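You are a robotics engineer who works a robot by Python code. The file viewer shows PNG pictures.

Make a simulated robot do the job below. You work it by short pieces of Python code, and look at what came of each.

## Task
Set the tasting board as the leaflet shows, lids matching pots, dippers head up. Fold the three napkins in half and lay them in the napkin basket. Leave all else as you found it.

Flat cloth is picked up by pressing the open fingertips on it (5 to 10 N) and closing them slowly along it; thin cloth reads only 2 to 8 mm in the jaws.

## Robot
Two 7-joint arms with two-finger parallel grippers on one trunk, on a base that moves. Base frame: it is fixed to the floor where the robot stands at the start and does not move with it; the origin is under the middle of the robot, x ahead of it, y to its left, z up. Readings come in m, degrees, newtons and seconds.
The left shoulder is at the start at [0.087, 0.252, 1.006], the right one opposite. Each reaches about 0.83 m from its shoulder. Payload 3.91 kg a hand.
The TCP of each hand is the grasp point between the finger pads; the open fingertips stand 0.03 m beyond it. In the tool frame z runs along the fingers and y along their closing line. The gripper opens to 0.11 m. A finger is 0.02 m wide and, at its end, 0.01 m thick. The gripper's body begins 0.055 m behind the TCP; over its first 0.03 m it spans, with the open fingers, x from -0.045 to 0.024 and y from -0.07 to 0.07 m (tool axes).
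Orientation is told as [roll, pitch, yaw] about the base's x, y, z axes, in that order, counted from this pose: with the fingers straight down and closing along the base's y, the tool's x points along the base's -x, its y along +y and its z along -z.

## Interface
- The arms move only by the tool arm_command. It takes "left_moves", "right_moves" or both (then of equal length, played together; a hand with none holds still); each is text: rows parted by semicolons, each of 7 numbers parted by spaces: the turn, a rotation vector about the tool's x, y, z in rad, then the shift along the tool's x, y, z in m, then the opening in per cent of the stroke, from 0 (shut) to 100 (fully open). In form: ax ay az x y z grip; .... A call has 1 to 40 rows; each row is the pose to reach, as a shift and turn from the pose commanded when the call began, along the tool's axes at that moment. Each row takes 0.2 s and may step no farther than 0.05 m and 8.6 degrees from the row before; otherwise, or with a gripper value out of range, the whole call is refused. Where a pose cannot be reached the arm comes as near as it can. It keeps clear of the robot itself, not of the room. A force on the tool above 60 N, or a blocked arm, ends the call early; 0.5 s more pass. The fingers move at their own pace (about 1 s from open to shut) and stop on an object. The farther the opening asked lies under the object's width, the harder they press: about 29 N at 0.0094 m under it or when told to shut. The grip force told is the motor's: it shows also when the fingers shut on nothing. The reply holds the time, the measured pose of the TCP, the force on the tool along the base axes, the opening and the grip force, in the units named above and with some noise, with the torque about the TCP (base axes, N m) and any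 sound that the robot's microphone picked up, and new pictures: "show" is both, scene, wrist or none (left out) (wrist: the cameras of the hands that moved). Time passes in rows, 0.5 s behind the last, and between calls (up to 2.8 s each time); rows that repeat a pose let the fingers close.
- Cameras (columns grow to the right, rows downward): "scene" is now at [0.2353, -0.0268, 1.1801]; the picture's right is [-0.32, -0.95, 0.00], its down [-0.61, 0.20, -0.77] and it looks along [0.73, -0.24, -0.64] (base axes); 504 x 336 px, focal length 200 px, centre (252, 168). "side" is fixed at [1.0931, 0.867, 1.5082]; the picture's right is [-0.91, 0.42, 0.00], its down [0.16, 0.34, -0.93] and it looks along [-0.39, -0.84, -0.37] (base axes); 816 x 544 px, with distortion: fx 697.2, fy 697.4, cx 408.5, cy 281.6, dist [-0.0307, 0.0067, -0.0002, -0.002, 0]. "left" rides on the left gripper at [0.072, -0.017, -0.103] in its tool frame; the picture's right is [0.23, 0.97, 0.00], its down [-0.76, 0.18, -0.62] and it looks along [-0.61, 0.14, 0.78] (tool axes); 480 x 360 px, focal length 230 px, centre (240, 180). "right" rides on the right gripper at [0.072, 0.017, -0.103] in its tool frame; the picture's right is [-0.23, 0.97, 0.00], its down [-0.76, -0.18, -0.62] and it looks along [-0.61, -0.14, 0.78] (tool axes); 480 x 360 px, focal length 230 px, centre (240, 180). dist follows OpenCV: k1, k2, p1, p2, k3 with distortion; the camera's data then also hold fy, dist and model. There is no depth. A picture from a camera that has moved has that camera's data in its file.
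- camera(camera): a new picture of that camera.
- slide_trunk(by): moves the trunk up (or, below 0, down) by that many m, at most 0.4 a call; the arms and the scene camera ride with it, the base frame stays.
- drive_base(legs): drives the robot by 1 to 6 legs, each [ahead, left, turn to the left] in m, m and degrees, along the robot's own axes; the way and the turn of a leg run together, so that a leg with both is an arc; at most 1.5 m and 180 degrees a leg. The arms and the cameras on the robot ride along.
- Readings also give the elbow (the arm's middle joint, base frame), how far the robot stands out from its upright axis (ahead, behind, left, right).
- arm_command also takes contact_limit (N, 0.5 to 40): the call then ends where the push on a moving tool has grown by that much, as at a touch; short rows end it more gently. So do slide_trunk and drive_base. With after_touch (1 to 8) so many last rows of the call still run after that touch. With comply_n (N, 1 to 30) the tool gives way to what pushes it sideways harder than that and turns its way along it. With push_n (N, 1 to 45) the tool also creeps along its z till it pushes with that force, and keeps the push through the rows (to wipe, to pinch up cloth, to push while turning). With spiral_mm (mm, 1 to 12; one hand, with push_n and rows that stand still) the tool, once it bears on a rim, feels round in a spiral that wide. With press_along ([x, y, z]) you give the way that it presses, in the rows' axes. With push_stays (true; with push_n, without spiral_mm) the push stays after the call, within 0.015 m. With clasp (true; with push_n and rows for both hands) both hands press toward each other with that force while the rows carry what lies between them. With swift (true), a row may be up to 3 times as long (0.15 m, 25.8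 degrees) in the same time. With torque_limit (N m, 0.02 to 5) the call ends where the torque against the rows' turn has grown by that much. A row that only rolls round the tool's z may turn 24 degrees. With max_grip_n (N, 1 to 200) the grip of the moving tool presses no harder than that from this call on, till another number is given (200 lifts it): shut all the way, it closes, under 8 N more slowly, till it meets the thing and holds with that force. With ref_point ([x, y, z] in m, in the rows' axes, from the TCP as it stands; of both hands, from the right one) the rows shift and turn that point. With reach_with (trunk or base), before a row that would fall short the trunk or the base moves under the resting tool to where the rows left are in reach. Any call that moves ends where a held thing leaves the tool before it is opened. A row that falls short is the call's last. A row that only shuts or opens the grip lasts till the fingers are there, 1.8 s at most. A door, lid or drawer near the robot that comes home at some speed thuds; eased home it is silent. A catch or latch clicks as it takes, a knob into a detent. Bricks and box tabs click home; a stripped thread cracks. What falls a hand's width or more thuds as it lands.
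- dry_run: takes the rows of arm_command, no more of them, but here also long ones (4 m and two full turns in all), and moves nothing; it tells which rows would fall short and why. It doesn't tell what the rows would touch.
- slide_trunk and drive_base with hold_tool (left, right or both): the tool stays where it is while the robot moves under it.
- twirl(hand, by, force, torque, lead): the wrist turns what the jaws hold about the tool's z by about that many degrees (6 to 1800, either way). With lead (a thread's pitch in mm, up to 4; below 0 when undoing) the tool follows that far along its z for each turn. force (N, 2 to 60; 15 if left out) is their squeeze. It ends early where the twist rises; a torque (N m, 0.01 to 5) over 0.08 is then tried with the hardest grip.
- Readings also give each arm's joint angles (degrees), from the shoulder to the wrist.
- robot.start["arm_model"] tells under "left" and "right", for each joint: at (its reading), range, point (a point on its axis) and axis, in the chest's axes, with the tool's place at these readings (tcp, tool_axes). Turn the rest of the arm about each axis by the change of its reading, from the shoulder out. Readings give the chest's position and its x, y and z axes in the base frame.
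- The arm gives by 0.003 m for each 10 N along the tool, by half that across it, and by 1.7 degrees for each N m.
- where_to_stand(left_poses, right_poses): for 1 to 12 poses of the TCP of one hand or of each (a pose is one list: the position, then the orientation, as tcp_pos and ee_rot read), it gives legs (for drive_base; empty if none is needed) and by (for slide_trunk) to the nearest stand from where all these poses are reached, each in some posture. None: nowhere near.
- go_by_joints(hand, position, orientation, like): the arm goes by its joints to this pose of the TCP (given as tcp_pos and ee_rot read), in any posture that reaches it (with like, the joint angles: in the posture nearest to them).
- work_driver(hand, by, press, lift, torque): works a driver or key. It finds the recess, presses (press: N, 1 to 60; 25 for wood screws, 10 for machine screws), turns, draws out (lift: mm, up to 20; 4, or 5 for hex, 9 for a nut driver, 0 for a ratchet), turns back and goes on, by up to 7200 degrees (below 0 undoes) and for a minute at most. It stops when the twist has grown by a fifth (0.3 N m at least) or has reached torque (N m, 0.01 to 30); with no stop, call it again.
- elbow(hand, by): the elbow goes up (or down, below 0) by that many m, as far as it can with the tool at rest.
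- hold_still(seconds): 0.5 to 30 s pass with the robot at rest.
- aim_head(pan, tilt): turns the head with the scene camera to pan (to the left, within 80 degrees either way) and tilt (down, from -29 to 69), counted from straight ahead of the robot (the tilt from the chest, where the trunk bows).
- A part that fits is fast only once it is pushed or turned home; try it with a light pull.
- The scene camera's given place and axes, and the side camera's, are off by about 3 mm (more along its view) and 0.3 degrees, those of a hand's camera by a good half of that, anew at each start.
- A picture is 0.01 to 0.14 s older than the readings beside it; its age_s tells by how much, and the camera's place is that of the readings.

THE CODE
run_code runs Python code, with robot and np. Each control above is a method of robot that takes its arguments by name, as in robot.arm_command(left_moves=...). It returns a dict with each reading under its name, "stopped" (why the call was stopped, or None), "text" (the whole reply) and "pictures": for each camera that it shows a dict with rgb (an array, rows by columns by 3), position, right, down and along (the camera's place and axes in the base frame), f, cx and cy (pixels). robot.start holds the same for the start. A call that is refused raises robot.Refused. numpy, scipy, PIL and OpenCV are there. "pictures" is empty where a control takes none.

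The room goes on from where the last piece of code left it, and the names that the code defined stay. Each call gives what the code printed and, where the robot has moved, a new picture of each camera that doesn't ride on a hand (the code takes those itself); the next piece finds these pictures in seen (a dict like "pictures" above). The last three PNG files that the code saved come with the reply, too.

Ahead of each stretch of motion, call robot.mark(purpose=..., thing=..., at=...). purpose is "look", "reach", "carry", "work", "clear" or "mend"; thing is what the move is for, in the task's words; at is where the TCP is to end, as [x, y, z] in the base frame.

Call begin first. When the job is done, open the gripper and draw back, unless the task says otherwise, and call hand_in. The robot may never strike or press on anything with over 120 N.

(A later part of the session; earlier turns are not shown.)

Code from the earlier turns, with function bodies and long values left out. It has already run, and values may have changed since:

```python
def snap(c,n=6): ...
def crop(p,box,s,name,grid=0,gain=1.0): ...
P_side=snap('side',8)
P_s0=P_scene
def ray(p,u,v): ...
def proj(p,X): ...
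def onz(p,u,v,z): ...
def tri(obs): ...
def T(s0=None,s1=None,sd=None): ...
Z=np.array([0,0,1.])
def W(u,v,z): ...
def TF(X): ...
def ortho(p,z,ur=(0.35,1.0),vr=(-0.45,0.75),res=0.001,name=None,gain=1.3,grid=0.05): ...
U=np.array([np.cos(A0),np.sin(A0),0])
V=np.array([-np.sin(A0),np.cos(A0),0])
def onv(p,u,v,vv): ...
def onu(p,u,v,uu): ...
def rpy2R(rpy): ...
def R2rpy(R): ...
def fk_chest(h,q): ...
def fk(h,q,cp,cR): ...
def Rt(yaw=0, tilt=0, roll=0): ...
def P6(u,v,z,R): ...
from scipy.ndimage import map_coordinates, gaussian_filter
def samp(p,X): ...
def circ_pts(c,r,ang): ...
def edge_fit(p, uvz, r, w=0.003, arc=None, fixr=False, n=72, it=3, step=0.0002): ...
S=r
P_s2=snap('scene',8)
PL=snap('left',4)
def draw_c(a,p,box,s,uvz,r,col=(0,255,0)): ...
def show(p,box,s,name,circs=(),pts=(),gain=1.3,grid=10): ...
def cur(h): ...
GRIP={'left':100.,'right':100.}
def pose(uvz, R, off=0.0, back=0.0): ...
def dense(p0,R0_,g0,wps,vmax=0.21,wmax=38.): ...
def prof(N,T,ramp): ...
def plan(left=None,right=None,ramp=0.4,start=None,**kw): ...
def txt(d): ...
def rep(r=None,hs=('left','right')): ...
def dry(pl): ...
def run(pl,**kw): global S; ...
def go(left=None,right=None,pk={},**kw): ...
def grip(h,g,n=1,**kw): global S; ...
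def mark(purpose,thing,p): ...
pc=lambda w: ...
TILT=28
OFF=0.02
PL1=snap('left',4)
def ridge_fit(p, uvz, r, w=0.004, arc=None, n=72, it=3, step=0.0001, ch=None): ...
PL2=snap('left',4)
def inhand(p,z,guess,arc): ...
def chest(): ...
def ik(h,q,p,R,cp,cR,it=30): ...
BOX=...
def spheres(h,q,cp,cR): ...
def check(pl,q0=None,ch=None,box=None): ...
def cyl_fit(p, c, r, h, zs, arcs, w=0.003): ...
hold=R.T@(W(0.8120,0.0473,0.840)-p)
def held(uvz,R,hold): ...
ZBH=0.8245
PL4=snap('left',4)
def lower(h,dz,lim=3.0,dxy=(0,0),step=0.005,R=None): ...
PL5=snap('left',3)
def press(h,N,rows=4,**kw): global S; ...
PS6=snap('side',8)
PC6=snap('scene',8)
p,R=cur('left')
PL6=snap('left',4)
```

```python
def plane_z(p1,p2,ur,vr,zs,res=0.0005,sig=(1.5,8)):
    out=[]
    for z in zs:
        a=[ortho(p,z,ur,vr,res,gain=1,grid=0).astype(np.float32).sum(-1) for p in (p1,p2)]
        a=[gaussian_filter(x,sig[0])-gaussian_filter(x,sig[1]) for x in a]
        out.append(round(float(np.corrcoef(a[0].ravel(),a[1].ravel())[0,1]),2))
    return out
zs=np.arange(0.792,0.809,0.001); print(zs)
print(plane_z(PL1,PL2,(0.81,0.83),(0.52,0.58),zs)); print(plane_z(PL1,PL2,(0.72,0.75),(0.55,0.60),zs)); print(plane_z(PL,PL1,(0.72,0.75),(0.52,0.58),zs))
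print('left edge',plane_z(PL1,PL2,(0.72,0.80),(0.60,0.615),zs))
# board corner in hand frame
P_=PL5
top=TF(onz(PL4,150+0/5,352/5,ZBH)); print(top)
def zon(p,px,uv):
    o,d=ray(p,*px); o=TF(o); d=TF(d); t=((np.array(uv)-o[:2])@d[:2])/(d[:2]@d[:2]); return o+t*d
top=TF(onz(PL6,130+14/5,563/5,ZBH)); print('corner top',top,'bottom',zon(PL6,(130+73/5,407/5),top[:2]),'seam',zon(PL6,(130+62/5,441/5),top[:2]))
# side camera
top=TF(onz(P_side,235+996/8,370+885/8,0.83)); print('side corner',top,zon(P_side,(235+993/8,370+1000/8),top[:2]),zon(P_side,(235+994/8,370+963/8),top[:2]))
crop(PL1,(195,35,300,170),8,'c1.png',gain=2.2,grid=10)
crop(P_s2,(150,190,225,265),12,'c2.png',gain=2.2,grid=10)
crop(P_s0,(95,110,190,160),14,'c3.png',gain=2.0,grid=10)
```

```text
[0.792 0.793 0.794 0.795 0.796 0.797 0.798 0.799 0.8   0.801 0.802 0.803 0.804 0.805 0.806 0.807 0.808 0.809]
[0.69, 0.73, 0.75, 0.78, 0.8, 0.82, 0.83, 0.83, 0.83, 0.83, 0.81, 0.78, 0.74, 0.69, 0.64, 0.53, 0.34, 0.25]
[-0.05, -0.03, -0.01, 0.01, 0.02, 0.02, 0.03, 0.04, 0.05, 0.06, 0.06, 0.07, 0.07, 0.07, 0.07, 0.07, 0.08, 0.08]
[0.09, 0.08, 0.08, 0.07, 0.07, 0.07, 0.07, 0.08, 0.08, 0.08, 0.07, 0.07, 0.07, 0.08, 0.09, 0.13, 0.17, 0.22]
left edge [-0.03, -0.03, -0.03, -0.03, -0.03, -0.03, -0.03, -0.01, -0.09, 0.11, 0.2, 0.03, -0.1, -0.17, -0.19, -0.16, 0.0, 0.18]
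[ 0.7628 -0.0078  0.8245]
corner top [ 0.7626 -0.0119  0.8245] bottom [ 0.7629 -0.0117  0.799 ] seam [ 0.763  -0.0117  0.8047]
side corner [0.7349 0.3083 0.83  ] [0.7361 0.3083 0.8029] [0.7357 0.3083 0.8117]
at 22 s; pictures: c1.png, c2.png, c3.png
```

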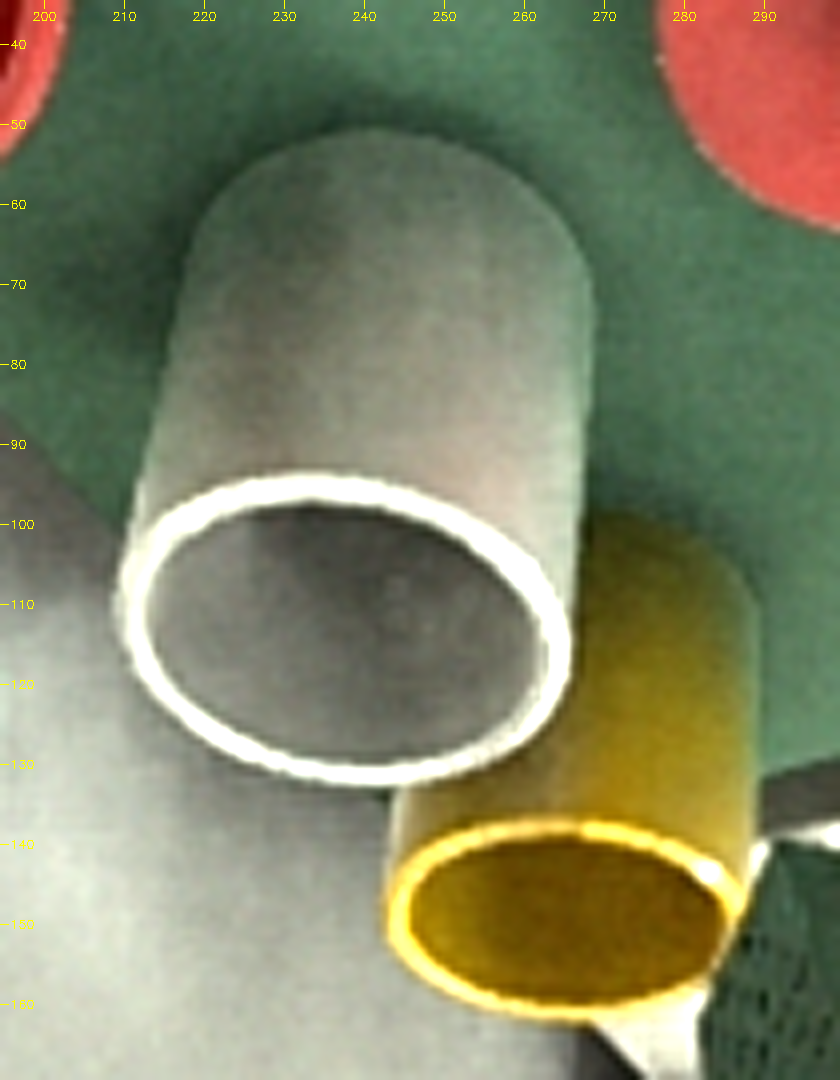

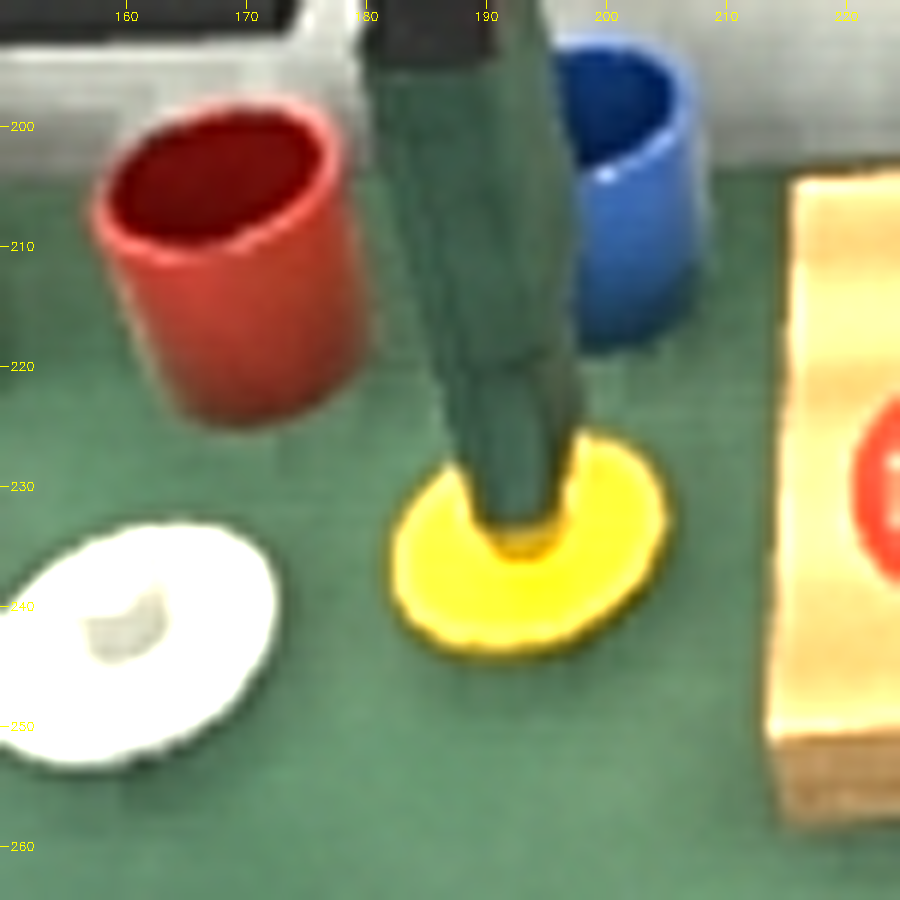

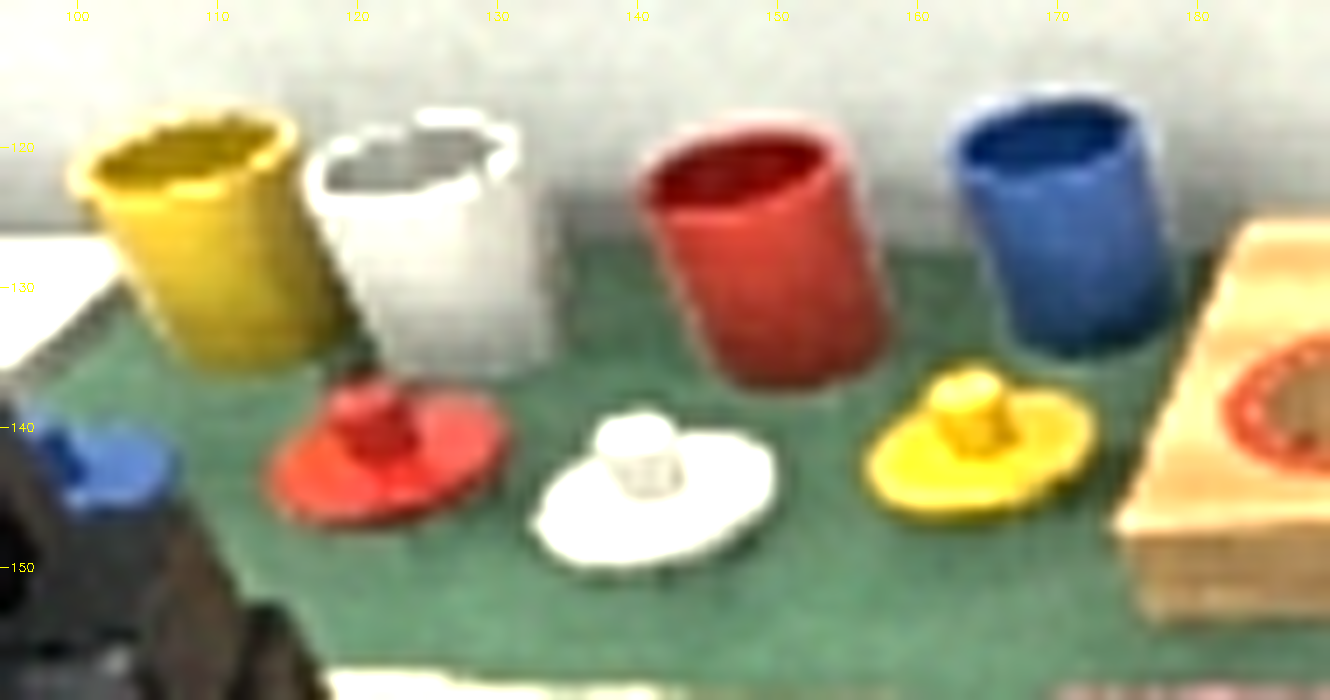

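```python
def release_and_go(h,w,wps,purpose,thing,nopen=2,at=None,**kw):
    # open where it stands, then leave on one flowing path
    p,R=cur(h); mark("clear",release_and_go.last,p)
    grip(h,pc(w),1)
    mark(purpose,thing,wps[-1]['p'] if at is None else at)
    pl=plan(**{h:wps}); t=dry(pl); check(pl)
    if 'every row is in reach' not in t: raise Exception(t)
    return run(pl,**kw)
release_and_go.last='white pot'
Ra=Rt(-8,TILT); c=(0.872,0.362,0.841)
p,R=cur('left')
wps=[dict(p=p+0.055*Z-0.01*U+0.008*V,R=Rt(-45,TILT),b=0.025,v=0.15),dict(p=pose(c,Ra,OFF,0.06),R=Ra,g=pc(0.061))]
pl=plan(left=wps); print(dry(pl)); check(pl)
release_and_go('left',0.061,wps,'reach','blue pot',at=pose(c,Ra,OFF))
PL7=snap('left',4)
show(PL7,(0,0,480,240),3,'l.png',circs=[((0.872,0.362,0.850),0.022),((0.856,0.43,0.850),0.022),((0.796,0.362,0.8095),0.025)],grid=20)
```

```text
every row is in reach
  chk left rows 12 ikerr 0.0001 q [ 127.   33.  -79.  101. -111.   87. -122.] elbow [0.607 0.648 1.017] {'brk1': (0.036, 'wrist', 2), 'brk2': (0.001, 'wrist', 2), 'shelf': (0.022, 'wrist', 3), 'brk0': (0.047, 'body', 2)}
t 23.3 stopped: None
  left tcp(uvz) [0.8038 0.0456 0.855 ] rot [0.1, -29.8, -65.0] F [0.1 0.  0. ] Tq [0.01, 0.02, -0.03] w 0.0614 gf 0.0
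     q [122.7, -10.4, -83.3, 67.3, -111.3, 70.3, -146.6] elbow [0.6374 0.4036 0.9929]
  >> left joints allow a turn about the tool's z of: [20.0, -210.0]
  chk left rows 12 ikerr 0.0001 q [ 127.   33.  -79.  101. -111.   87. -121.] elbow [0.608 0.648 1.018] {'brk2': (0.001, 'wrist', 2), 'brk1': (0.036, 'wrist', 2), 'shelf': (0.022, 'wrist', 3), 'brk0': (0.047, 'body', 2)}
t 26.3 stopped: None
  left tcp(uvz) [0.8326 0.3661 0.8946] rot [1.0, -26.4, -27.9] F [ 0.1 -0.2 -0.2] Tq [0.03, 0.0, -0.01] w 0.0614 gf 0.0
     q [126.4, 32.4, -81.0, 101.3, -110.6, 86.6, -120.7] elbow [0.6098 0.6464 1.0139]
  >> left joints allow a turn about the tool's z of: [50.0, -310.0]
at 26 s; pictures: scene, side, l.png
```

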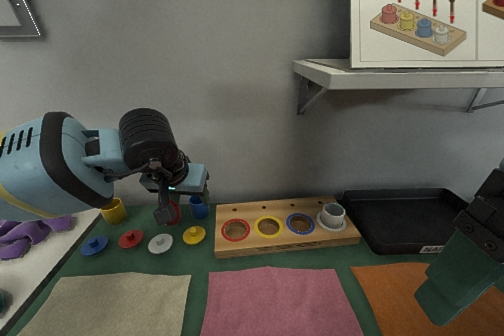

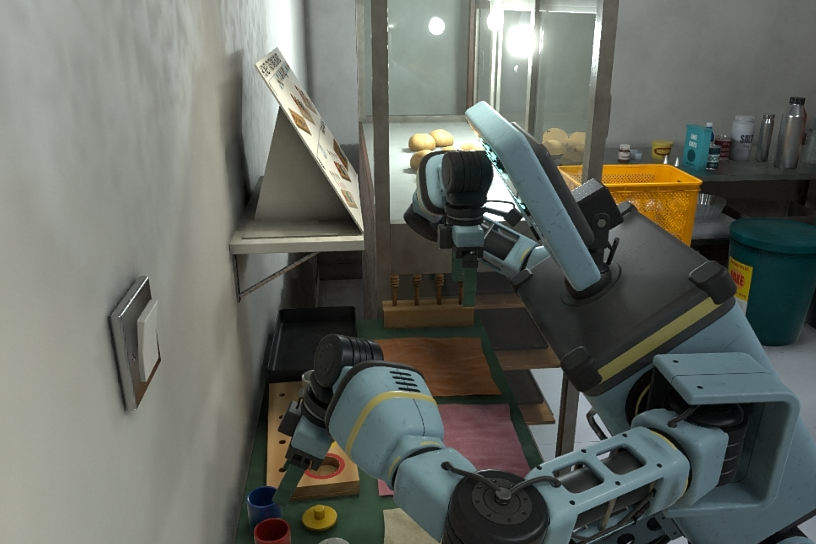

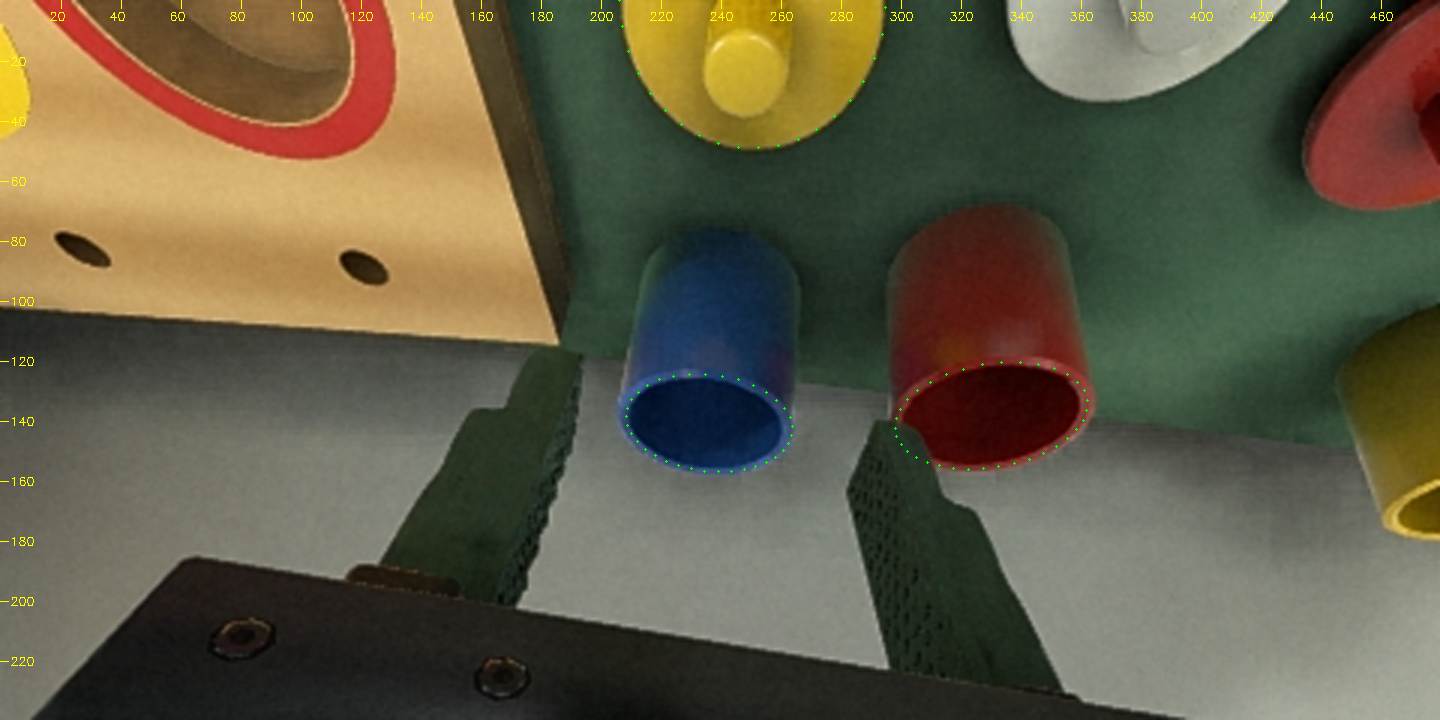

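```python
for k in list(BOX):
    if k.startswith('brk'): del BOX[k]
for i,u_ in enumerate(np.arange(0.76,0.92,0.02)):
    z_=1.053+(0.922-(u_+0.02))*0.58-0.01
    BOX['brk%d'%i]=((u_,0.93),(0.10,0.125),(z_,1.15)); BOX['brkR%d'%i]=((u_,0.93),(-0.34,-0.30),(z_,1.15))
def check(pl,q0=None,ch=None,box=None,quiet=False):
    cp,cR=ch or chest(); out={}; worst=1
    bx=box or BOX; names=[n[:3] if n.startswith('brk') else n for n in bx]; B=np.array(list(bx.values()))
    for h,d in pl.items():
        q=np.array(S[h+'_joint angles']) if q0 is None else q0[h]; best={}; emax=0
        for i,(p,R) in enumerate(zip(d['P'],d['R'])):
            q,e=ik(h,q,p,R,cp,cR); emax=max(emax,e)
            for nm,c,r in spheres(h,q,cp,cR):
                c=TF(c); dd=np.linalg.norm(np.maximum(0,np.maximum(B[:,:,0]-c,c-B[:,:,1])),axis=1)-r
                for bn,x in zip(names,dd):
                    if x<best.get(bn,(0.05,))[0]: best[bn]=(round(float(x),3),nm,i); worst=min(worst,x)
        if not quiet: print('  chk',h,'rows',len(d['P']),'ikerr %.4f'%emax,'q',np.round(q),'elbow',TF(fk(h,q,cp,cR)[2][3]).round(3),best)
        out[h]=q
    out['worst']=worst
    return out
def go(left=None,right=None,pk={},minclear=0.008,**kw):
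    pl=plan(left,right,**pk); t=dry(pl); c=check(pl)
    if 'every row is in reach' not in t: raise Exception(t)
    if c['worst']<minclear: raise Exception('too close')
    return run(pl,**kw)
def pot_meas(p,c):
    o=cyl_fit(p,(c[0],c[1],0.802),0.0235,0.048,np.linspace(0.004,0.04,10),True); print('pot',o); return o[0]
b=pot_meas(PL7,(0.872,0.362)); br=pot_meas(PL7,(0.856,0.43))
print(edge_fit(PL7,(0.872,0.362,0.850),0.0205,w=0.002,arc=[(-90,90)],fixr=True))
```

```text
pot (array([0.8764, 0.3607, 0.7973]), 0.34)
pot (array([0.8592, 0.4319, 0.7974]), 0.26)
(array([0.8716, 0.361 , 0.85  ]), 0.0205, 0.09)
at 26 s; pictures: none, as the robot has not moved
```

```python
def pick(h,c,R,w,off=OFF,N=18):
    go(**{h:[dict(p=pose(c,R,off),R=R,g=pc(w),v=0.10)]})
    grip(h,0,max_grip_n=N)
pick('left',(0.8725,0.361,0.8405),Ra,0.061)
PLb=snap('left',4)
p,R=cur('left'); G=TF(p+OFF*R[:,2]); print('G',G)
print('inner',[edge_fit(PLb,(0.872,0.361,z),0.0205,w=0.002) for z in (0.851,0.85,0.849)])
print('inner white',[edge_fit(PL2,(0.858,0.513,z),0.0205,w=0.002) for z in (0.851,0.85,0.849)])
print('cyl',cyl_fit(PLb,(0.872,0.361,0.802),0.0235,0.048,np.linspace(0.002,0.018,8),True))
im=np.hstack([PLb['rgb'][50:200,170:310],PL2['rgb'][50:200,170:310]]); crop(im,(0,0,280,150),5,'l.png',gain=1.6)
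```

```text
chk left rows 5 ikerr 0.0000 q [ 123.   31.  -83.   95. -115.   80. -123.] elbow [0.614 0.636 0.994] {'wall': (0.037, 'body', 4)}
t 27.7 stopped: None
  left tcp(uvz) [0.8631 0.3627 0.8586] rot [0.1, -28.0, -27.6] F [-0.   0.1  0.2] Tq [0.0, 0.03, -0.02] w 0.0614 gf 0.0
     q [122.8, 30.6, -82.7, 95.6, -115.1, 80.6, -123.0] elbow [0.6145 0.6364 0.994 ]
  >> left joints allow a turn about the tool's z of: [50.0, -330.0]
t 28.6 stopped: None
  left tcp(uvz) [0.8632 0.3622 0.8586] rot [0.1, -28.0, -27.6] F [-0.   0.3 -0.1] Tq [-0.02, 0.01, -0.03] w 0.0473 gf 16.3
     q [122.8, 30.5, -82.7, 95.5, -115.1, 80.6, -123.0] elbow [0.6148 0.6356 0.994 ]
  >> left joints allow a turn about the tool's z of: [50.0, -330.0]
G [0.8725 0.3609 0.8409]
inner [(array([0.8701, 0.3606, 0.851 ]), np.float64(0.02126), 0.14), (array([0.872 , 0.3607, 0.85  ]), np.float64(0.0216), 0.14), (array([0.8718, 0.3607, 0.849 ]), np.float64(0.02026), 0.15)]
inner white [(array([0.8571, 0.513 , 0.851 ]), np.float64(0.02175), 0.14), (array([0.8569, 0.5128, 0.85  ]), np.float64(0.02027), 0.24), (array([0.858 , 0.5143, 0.849 ]), np.float64(0.02058), 0.23)]
cyl (array([0.8756, 0.3609, 0.7977]), 0.46)
at 29 s; pictures: scene, side, l.png
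```

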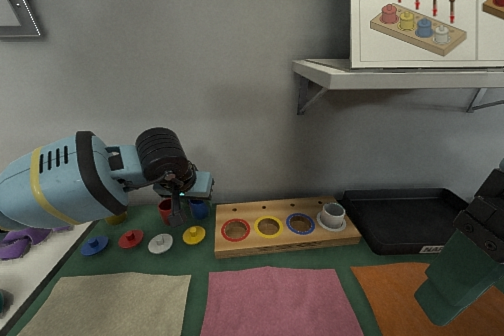

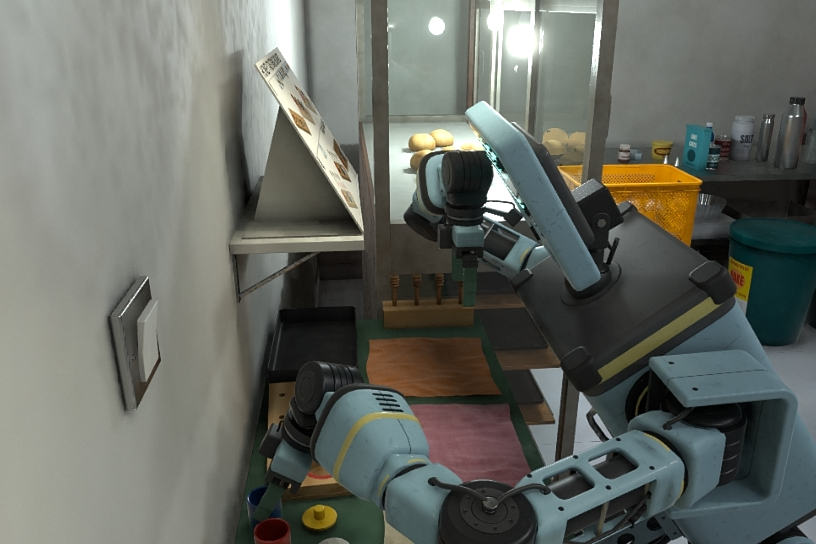

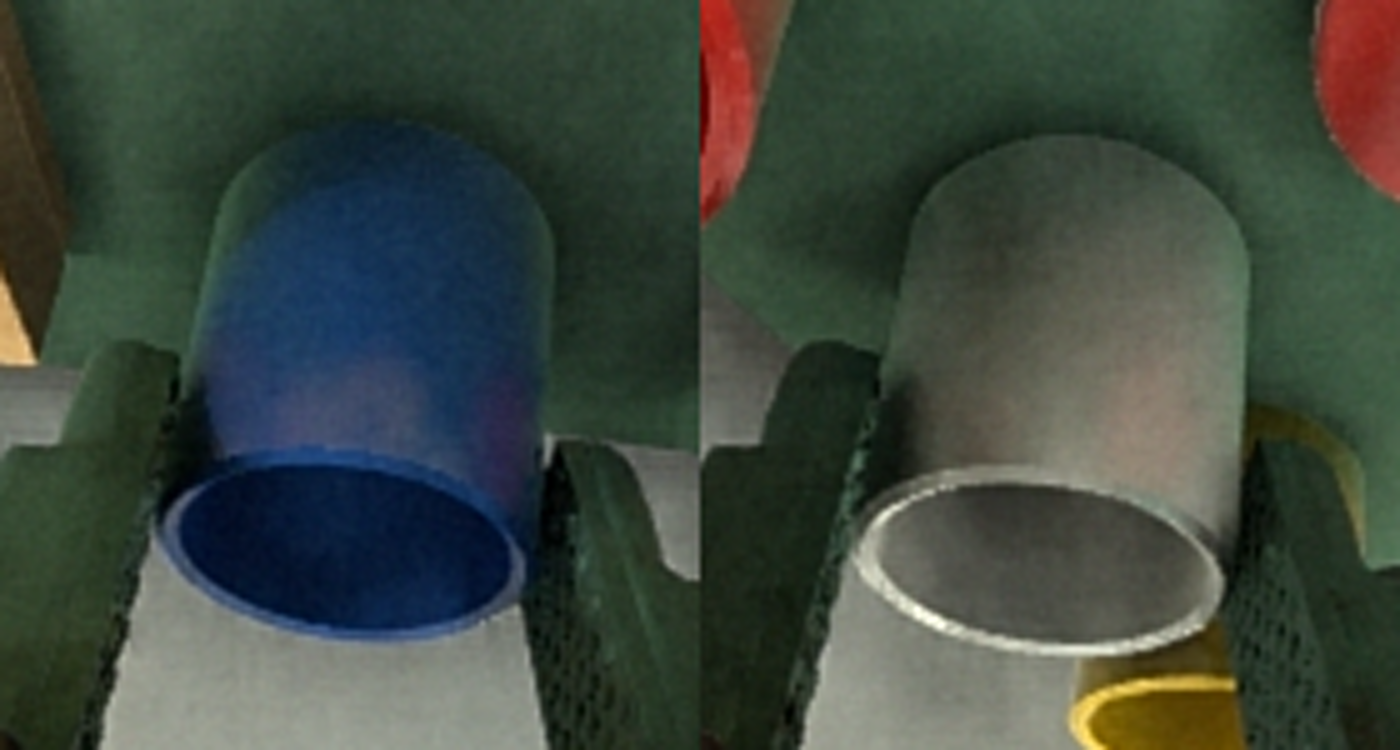

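```python
RING={'white':(0.8114,0.0367),'blue':(0.8062,0.1124)}
dv=np.array([-0.0057,0.0757]); RING['yellow']=tuple(np.array(RING['blue'])+dv); RING['red']=tuple(np.array(RING['blue'])+2*dv)
def carry_pot(nm,yaw,zc,via=None):
    global hold,PH
    p,R=cur('left'); f=R[:,2].copy(); f[2]=0; f/=np.linalg.norm(f)
    G=p+OFF*R[:,2]; b=G+0.0012*f; b[2]=0.8005; hold=R.T@(b-p); b=TF(b)
    Rb=Rt(yaw,TILT); u,v=RING[nm]
    mark('carry',nm+' pot',held((u,v,0.811),Rb,hold))
    wps=[dict(p=held((b[0]-0.003,b[1],zc+0.004),R,hold),R=R,b=0.025,v=0.15)]
    if via: wps.append(dict(p=held(via,Rb,hold),R=Rb,b=0.03))
    wps.append(dict(p=held((u,v,ZBH+0.016),Rb,hold),R=Rb))
    go(left=wps)
    PH=snap('left',4); return meas_hover(nm)
def meas_hover(nm):
    u,v=RING[nm]; p,R=cur('left'); b=TF(p+R@hold)
    a0=np.degrees(np.arctan2(*(TF(PH['position'])[:2]-np.array([u,v]))[::-1]))
    rg=edge_fit(PH,(u,v,ZBH),0.0334,arc=[(a0-105,a0+105)]); 
    # height from the ring's known radius
    cam=TF(PH['position']); ring=cam+(rg[0]-cam)*0.0334/rg[1]
    pot=cyl_fit(PH,b,0.0235,0.048,np.linspace(0.002,0.018,8),True)
    print('ring',rg,'scaled',ring,'\npot model',b,'seen',pot)
    show(PH,(150,10,350,200),4,'l.png',circs=[(rg[0],0.025),(rg[0],0.0334),(pot[0],0.0235),(pot[0]+[0,0,0.048],0.0235)],grid=20)
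    return rg[0],ring,b,pot[0]
m=carry_pot('blue',-30,0.846)
```

```text
chk left rows 10 ikerr 0.0001 q [ 128.   -1.  -82.   81. -111.   81. -128.] elbow [0.647 0.459 1.021] {'wall': (0.038, 'body', 0), 'shelf': (0.033, 'wrist', 9), 'brk': (0.032, 'wrist', 9)}
t 31.0 stopped: None
  left tcp(uvz) [0.7976 0.1174 0.8989] rot [-0.5, -28.1, -49.5] F [-0.   0.1 -0.7] Tq [0.01, 0.01, -0.02] w 0.0473 gf 16.2
     q [127.4, -0.6, -81.6, 81.5, -111.1, 80.6, -128.0] elbow [0.647  0.4599 1.02  ]
  >> left joints allow a turn about the tool's z of: [40.0, -270.0]
ring (array([0.806 , 0.1122, 0.8245]), np.float64(0.03318), 0.05) scaled [0.8067 0.1119 0.8236] 
pot model [0.8066 0.1116 0.8408] seen (array([0.8086, 0.1107, 0.8379]), 0.3)
at 31 s; pictures: scene, side, l.png
```

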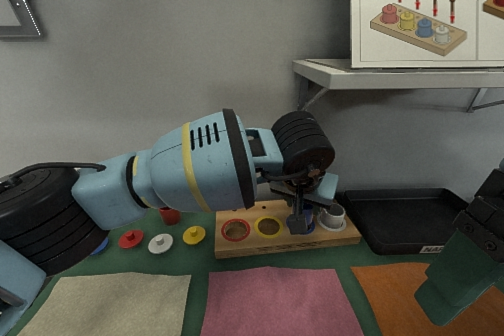

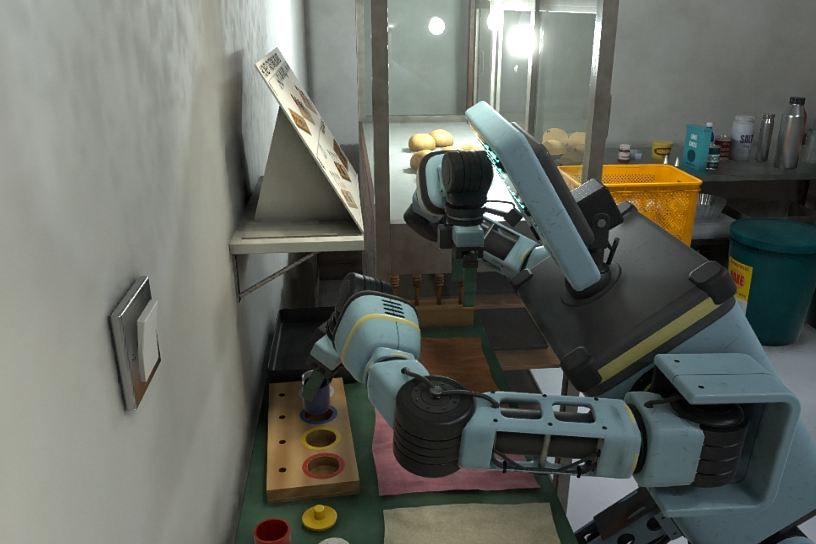

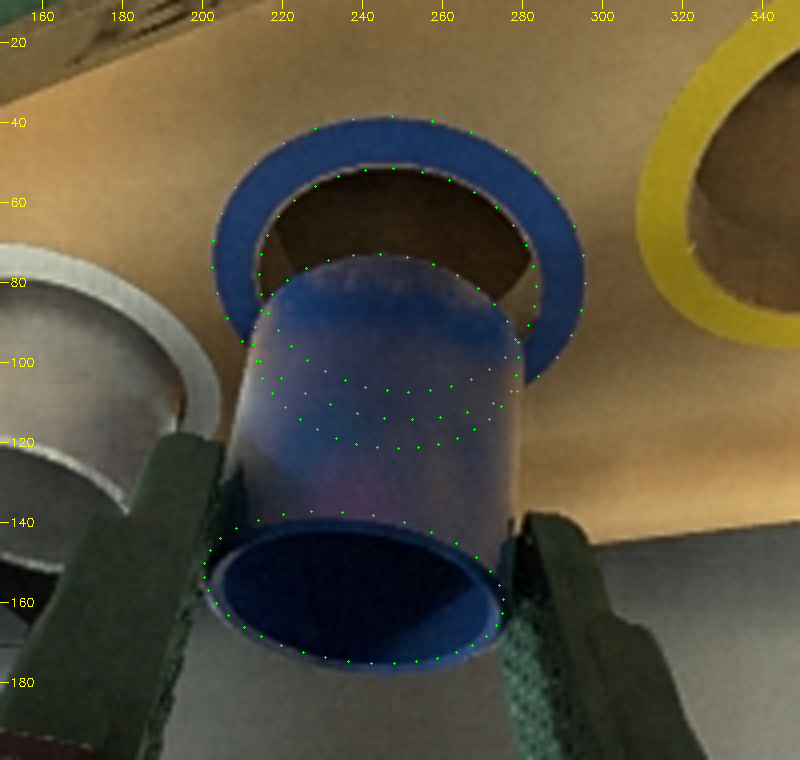

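```python
lower('left',0.034,4.0,dxy=(-0.0006,0.0006))
p,R=cur('left'); print('pot bottom',TF(p+R@hold))
PH=snap('left',3); show(PH,(150,10,350,200),4,'l.png',circs=[((0.8063,0.1122,0.8585),0.0237)],grid=20)
```

```text
t 33.1 stopped: stopped in row 7 (left hand): the force on the tool changed by as much as was asked; the commanded pose now lies on the row's line, as far along as the tool got
  left tcp(uvz) [0.7969 0.1185 0.8693] rot [-0.4, -28.2, -49.5] F [ 0.3 -0.2  0.8] Tq [0.06, 0.0, -0.01] w 0.0473 gf 16.8
     q [124.9, 0.0, -83.8, 82.7, -113.5, 78.4, -126.8] elbow [0.6478 0.4635 1.0052]
  >> left joints allow a turn about the tool's z of: [50.0, -270.0]
  >> stopped in row 7 (left hand): the force on the tool changed by as much as was asked; the commanded pose now lies on the row's line, as far along as the tool got
pot bottom [0.806  0.1127 0.8112]
at 33 s; pictures: scene, side, l.png
```

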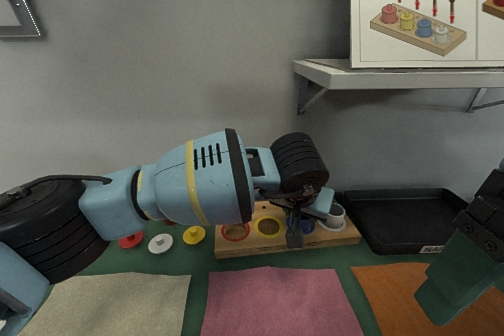

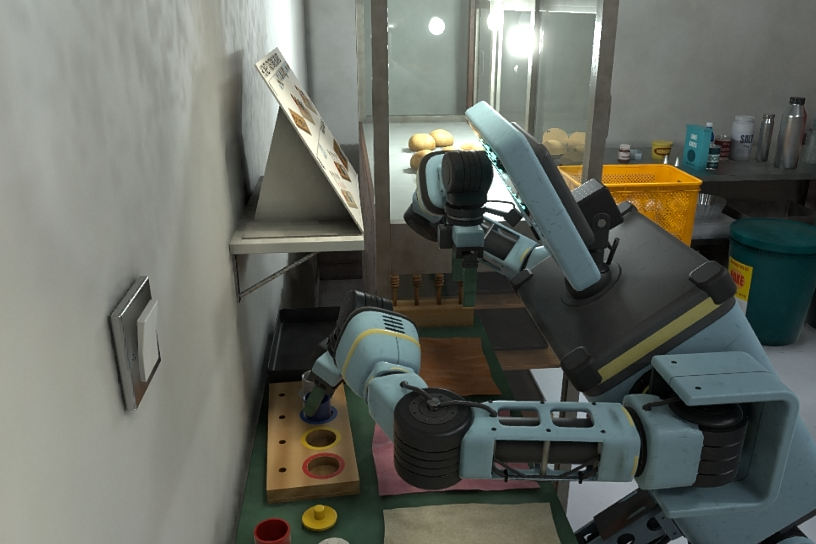

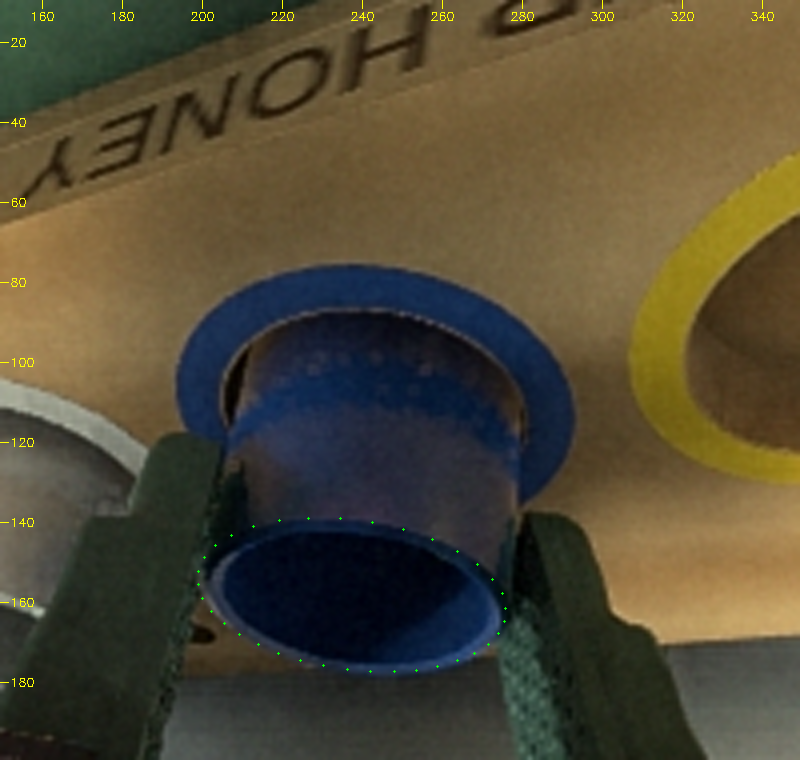

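```python
def release_and_go(h,w,wps,last,thing,at=None,purpose='reach',**kw):
    p,R=cur(h); pl=plan(**{h:wps}); t=dry(pl); c=check(pl,quiet=True)
    if 'every row is in reach' not in t or c['worst']<0.008: check(pl); raise Exception(t)
    mark("clear",last,p); grip(h,pc(w),1)
    mark(purpose,thing,wps[-1]['p'] if at is None else at)
    return go(**{h:wps},**kw)
Ra=Rt(0,TILT); c=(0.862,0.5707,0.840)
p,R=cur('left')
wps=[dict(p=p+0.042*Z-0.012*U+0.008*V,R=Rt(-30,TILT),b=0.02,v=0.15),dict(p=pose(c,Ra,OFF,0.06),R=Ra,g=pc(0.061))]
release_and_go('left',0.061,wps,'blue pot','yellow pot',at=pose(c,Ra,OFF))
PH=snap('left',4)
print(ridge_fit(PH,(0.862,0.5707,0.850),0.022,w=0.003),edge_fit(PH,(0.862,0.5707,0.850),0.0205,w=0.002,arc=[(-90,90)],fixr=True))
show(PH,(0,0,480,240),3,'l.png',circs=[((0.862,0.5707,0.850),0.022),((0.856,0.43,0.850),0.022),((0.778,0.574,0.8095),0.025)],grid=20)
```

```text
t 33.7 stopped: None
  left tcp(uvz) [0.7968 0.1184 0.8692] rot [-0.4, -28.2, -49.5] F [ 0.2 -0.2  0.3] Tq [0.06, 0.04, -0.01] w 0.0613 gf 0.1
     q [124.9, 0.0, -83.8, 82.8, -113.5, 78.4, -126.7] elbow [0.6479 0.4625 1.005 ]
  >> left joints allow a turn about the tool's z of: [50.0, -270.0]
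  chk left rows 14 ikerr 0.0001 q [ 125.   60.  -77.  106. -106.   83. -135.] elbow [0.505 0.764 1.01 ] {'shelf': (0.036, 'wrist', 1), 'brk': (0.04, 'wrist', 1)}
t 37.0 stopped: None
  left tcp(uvz) [0.8239 0.5712 0.9119] rot [0.1, -28.0, -19.9] F [-0.1 -0.3  0.1] Tq [0.04, 0.01, 0.0] w 0.0613 gf 0.0
     q [125.4, 59.8, -76.9, 105.8, -106.3, 82.6, -135.4] elbow [0.5038 0.7646 1.0111]
  >> left joints allow a turn about the tool's z of: [30.0, -310.0]
(array([0.8613, 0.5752, 0.85  ]), np.float64(0.02217), 0.23) (array([0.863 , 0.5725, 0.85  ]), 0.0205, 0.38)
at 37 s; pictures: scene, side, l.png
```

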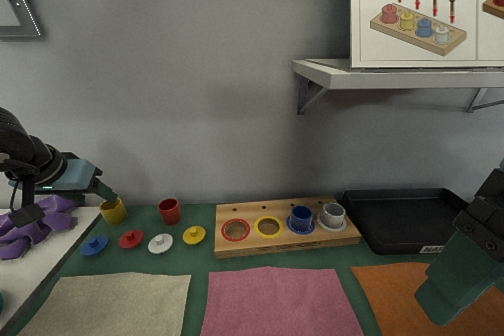

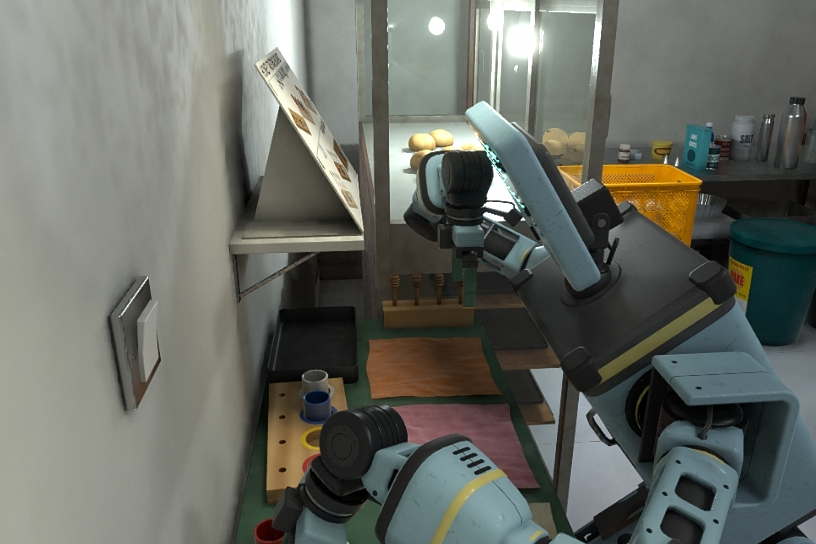

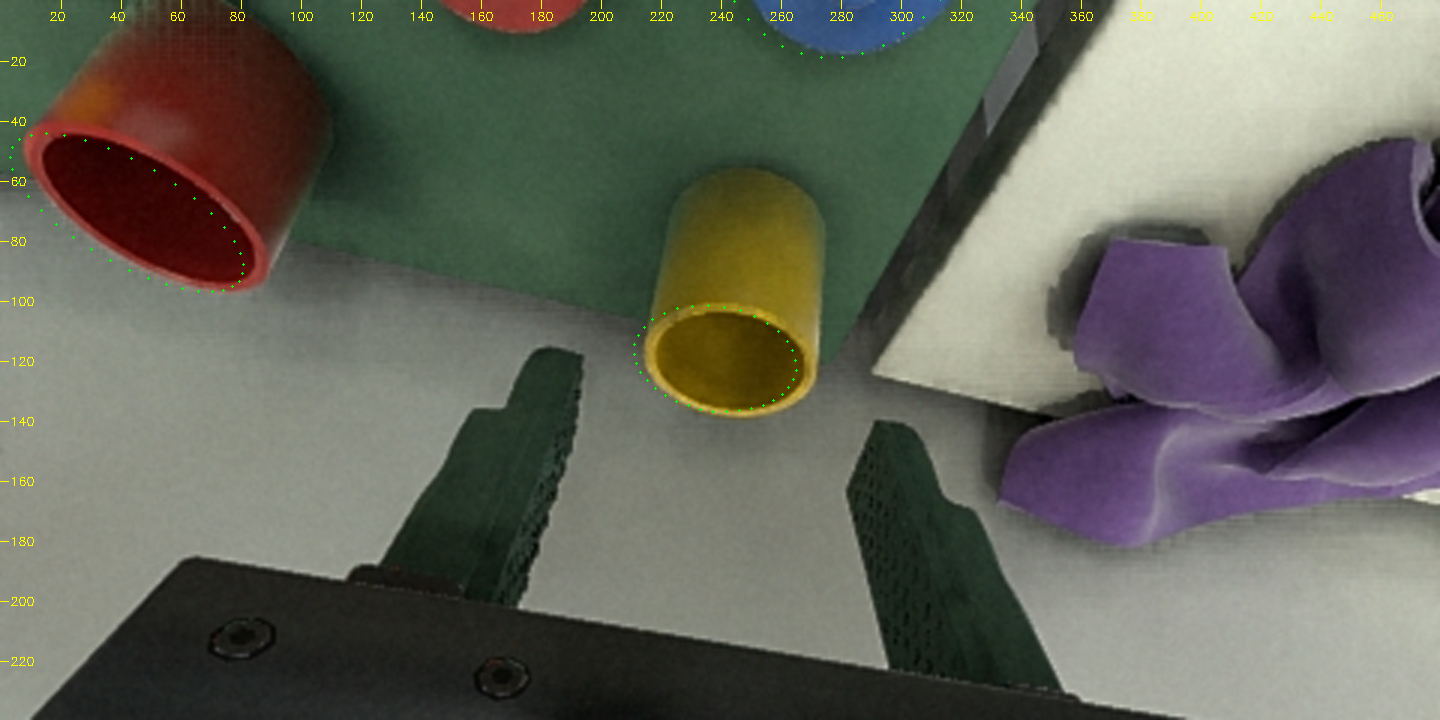

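```python
pick('left',(0.8615,0.5745,0.8402),Ra,0.061)
PLy=snap('left',3)
m=carry_pot('yellow',-20,0.858,via=(0.80,0.40,0.862))
im=np.hstack([PH['rgb'][50:200,170:310],PLb['rgb'][50:200,170:310],PL2['rgb'][50:200,170:310]]); crop(im,(0,0,420,150),3,'c1.png',gain=1.6)
```

```text
chk left rows 6 ikerr 0.0000 q [ 120.   57.  -80.  100. -111.   76. -137.] elbow [0.515 0.756 0.992] {}
t 38.7 stopped: None
  left tcp(uvz) [0.8522 0.574  0.8583] rot [0.1, -27.9, -19.4] F [ 0.  -0.1  0.1] Tq [0.01, 0.02, -0.01] w 0.0613 gf 0.1
     q [119.9, 57.2, -78.9, 100.2, -110.9, 76.3, -136.5] elbow [0.5167 0.7553 0.9911]
  >> left joints allow a turn about the tool's z of: [30.0, -340.0]
t 39.7 stopped: None
  left tcp(uvz) [0.8522 0.5739 0.858 ] rot [0.1, -28.0, -19.4] F [-0.1  0.2  0.2] Tq [-0.01, 0.01, -0.02] w 0.0474 gf 16.8
     q [119.9, 57.2, -78.9, 100.2, -110.9, 76.3, -136.5] elbow [0.5167 0.7553 0.9901]
  >> left joints allow a turn about the tool's z of: [30.0, -340.0]
  chk left rows 14 ikerr 0.0001 q [ 127.   10.  -82.   95. -113.   86. -117.] elbow [0.647 0.521 1.02 ] {}
t 43.0 stopped: None
  left tcp(uvz) [0.789  0.1915 0.8981] rot [0.2, -28.2, -39.8] F [ 0.3  0.2 -0.6] Tq [0.01, 0.08, -0.04] w 0.0473 gf 16.9
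     q [127.4, 10.0, -81.8, 95.1, -112.8, 86.0, -116.3] elbow [0.6469 0.5216 1.0198]
  >> left joints allow a turn about the tool's z of: [60.0, -310.0]
ring (array([0.7998, 0.1877, 0.8245]), np.float64(0.03329), 0.06) scaled [0.8002 0.1876 0.8241] 
pot model [0.7992 0.1879 0.8406] seen (array([0.8007, 0.1881, 0.8375]), 0.26)
at 43 s; pictures: scene, side, l.png, c1.png
```

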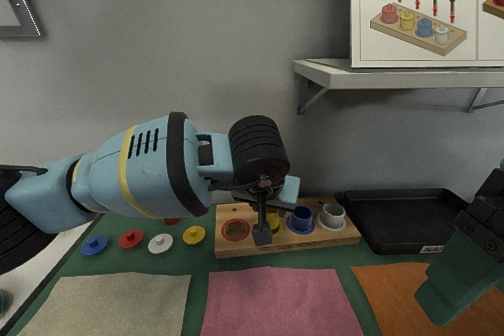

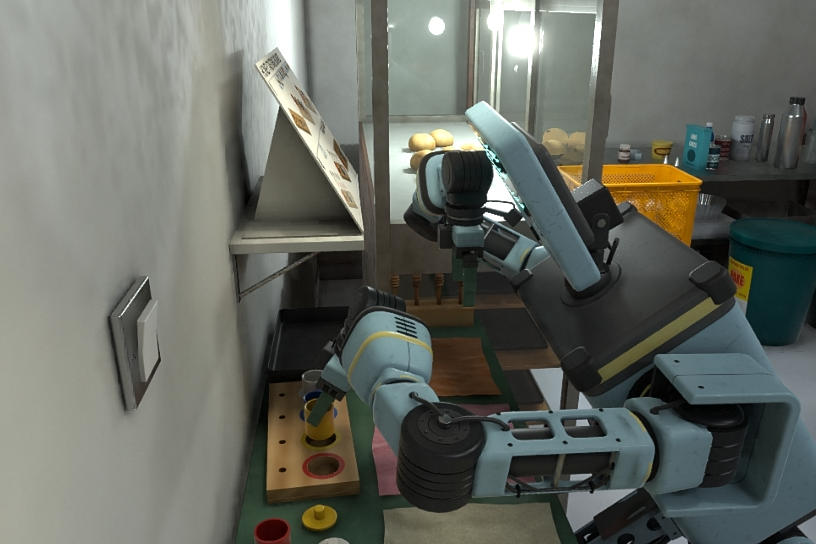

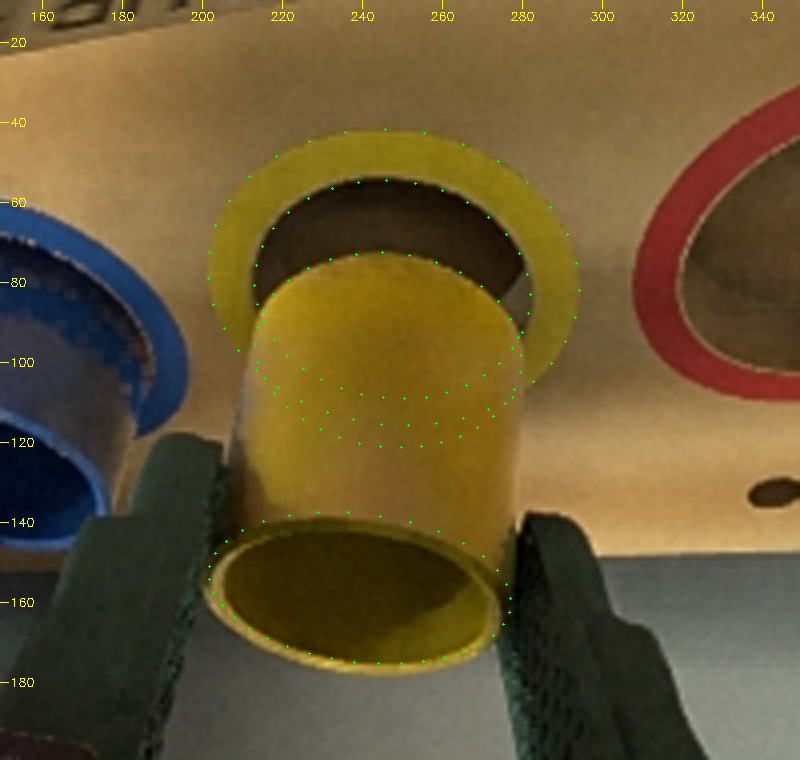

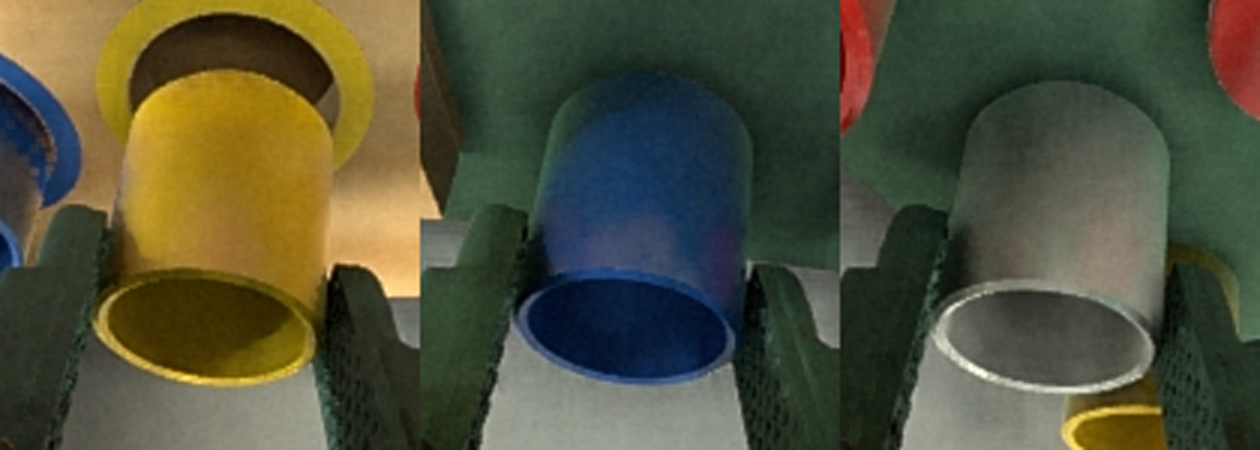

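```python
lower('left',0.034,4.0,dxy=(0.0005,-0.0004))
p,R=cur('left'); b=TF(p+R@hold); print('pot bottom',b)
assert b[2]<0.8135
Ra=Rt(-8,TILT); c=(0.856,0.432,0.840)
wps=[dict(p=p+0.042*Z-0.012*U+0.005*V,R=Rt(-20,TILT),b=0.02,v=0.15),dict(p=pose(c,Ra,OFF,0.06),R=Ra,g=pc(0.061))]
release_and_go('left',0.061,wps,'yellow pot','red pot',at=pose(c,Ra,OFF))
PH=snap('left',4)
print(ridge_fit(PH,(c[0],c[1],0.850),0.022,w=0.003),edge_fit(PH,(c[0],c[1],0.850),0.0205,w=0.002,arc=[(-90,90)],fixr=True))
show(PH,(0,0,480,240),3,'l.png',circs=[((c[0],c[1],0.850),0.022)],grid=20)
```

```text
t 45.1 stopped: stopped in row 7 (left hand): the force on the tool changed by as much as was asked; the commanded pose now lies on the row's line, as far along as the tool got
  left tcp(uvz) [0.7899 0.1915 0.8689] rot [0.2, -28.2, -39.8] F [-0.   0.6  1. ] Tq [-0.01, 0.08, -0.03] w 0.0473 gf 17.2
     q [124.9, 10.3, -83.9, 95.6, -115.5, 83.9, -115.4] elbow [0.6471 0.5239 1.0041]
  >> left joints allow a turn about the tool's z of: [60.0, -320.0]
  >> stopped in row 7 (left hand): the force on the tool changed by as much as was asked; the commanded pose now lies on the row's line, as far along as the tool got
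pot bottom [0.8001 0.1879 0.8114]
t 45.6 stopped: None
  left tcp(uvz) [0.7899 0.1914 0.8688] rot [0.2, -28.2, -39.8] F [0.2 0.3 0.2] Tq [-0.01, 0.08, -0.04] w 0.0613 gf 0.1
     q [124.9, 10.3, -83.9, 95.6, -115.5, 83.9, -115.4] elbow [0.6475 0.5226 1.0039]
  >> left joints allow a turn about the tool's z of: [60.0, -320.0]
  chk left rows 10 ikerr 0.0001 q [ 126.   45.  -78.  108. -108.   85. -126.] elbow [0.57  0.705 1.014] {}
t 48.0 stopped: None
  left tcp(uvz) [0.8196 0.4376 0.9108] rot [-0.2, -27.8, -27.8] F [-0.1 -0.  -0.1] Tq [0.0, 0.0, -0.02] w 0.0613 gf 0.1
     q [125.5, 44.6, -77.1, 107.9, -108.4, 85.6, -126.6] elbow [0.5698 0.7043 1.011 ]
  >> left joints allow a turn about the tool's z of: [40.0, -310.0]
(array([0.856 , 0.4317, 0.85  ]), np.float64(0.02379), 0.53) (array([0.8548, 0.4317, 0.85  ]), 0.0205, 0.14)
at 48 s; pictures: scene, side, l.png
```

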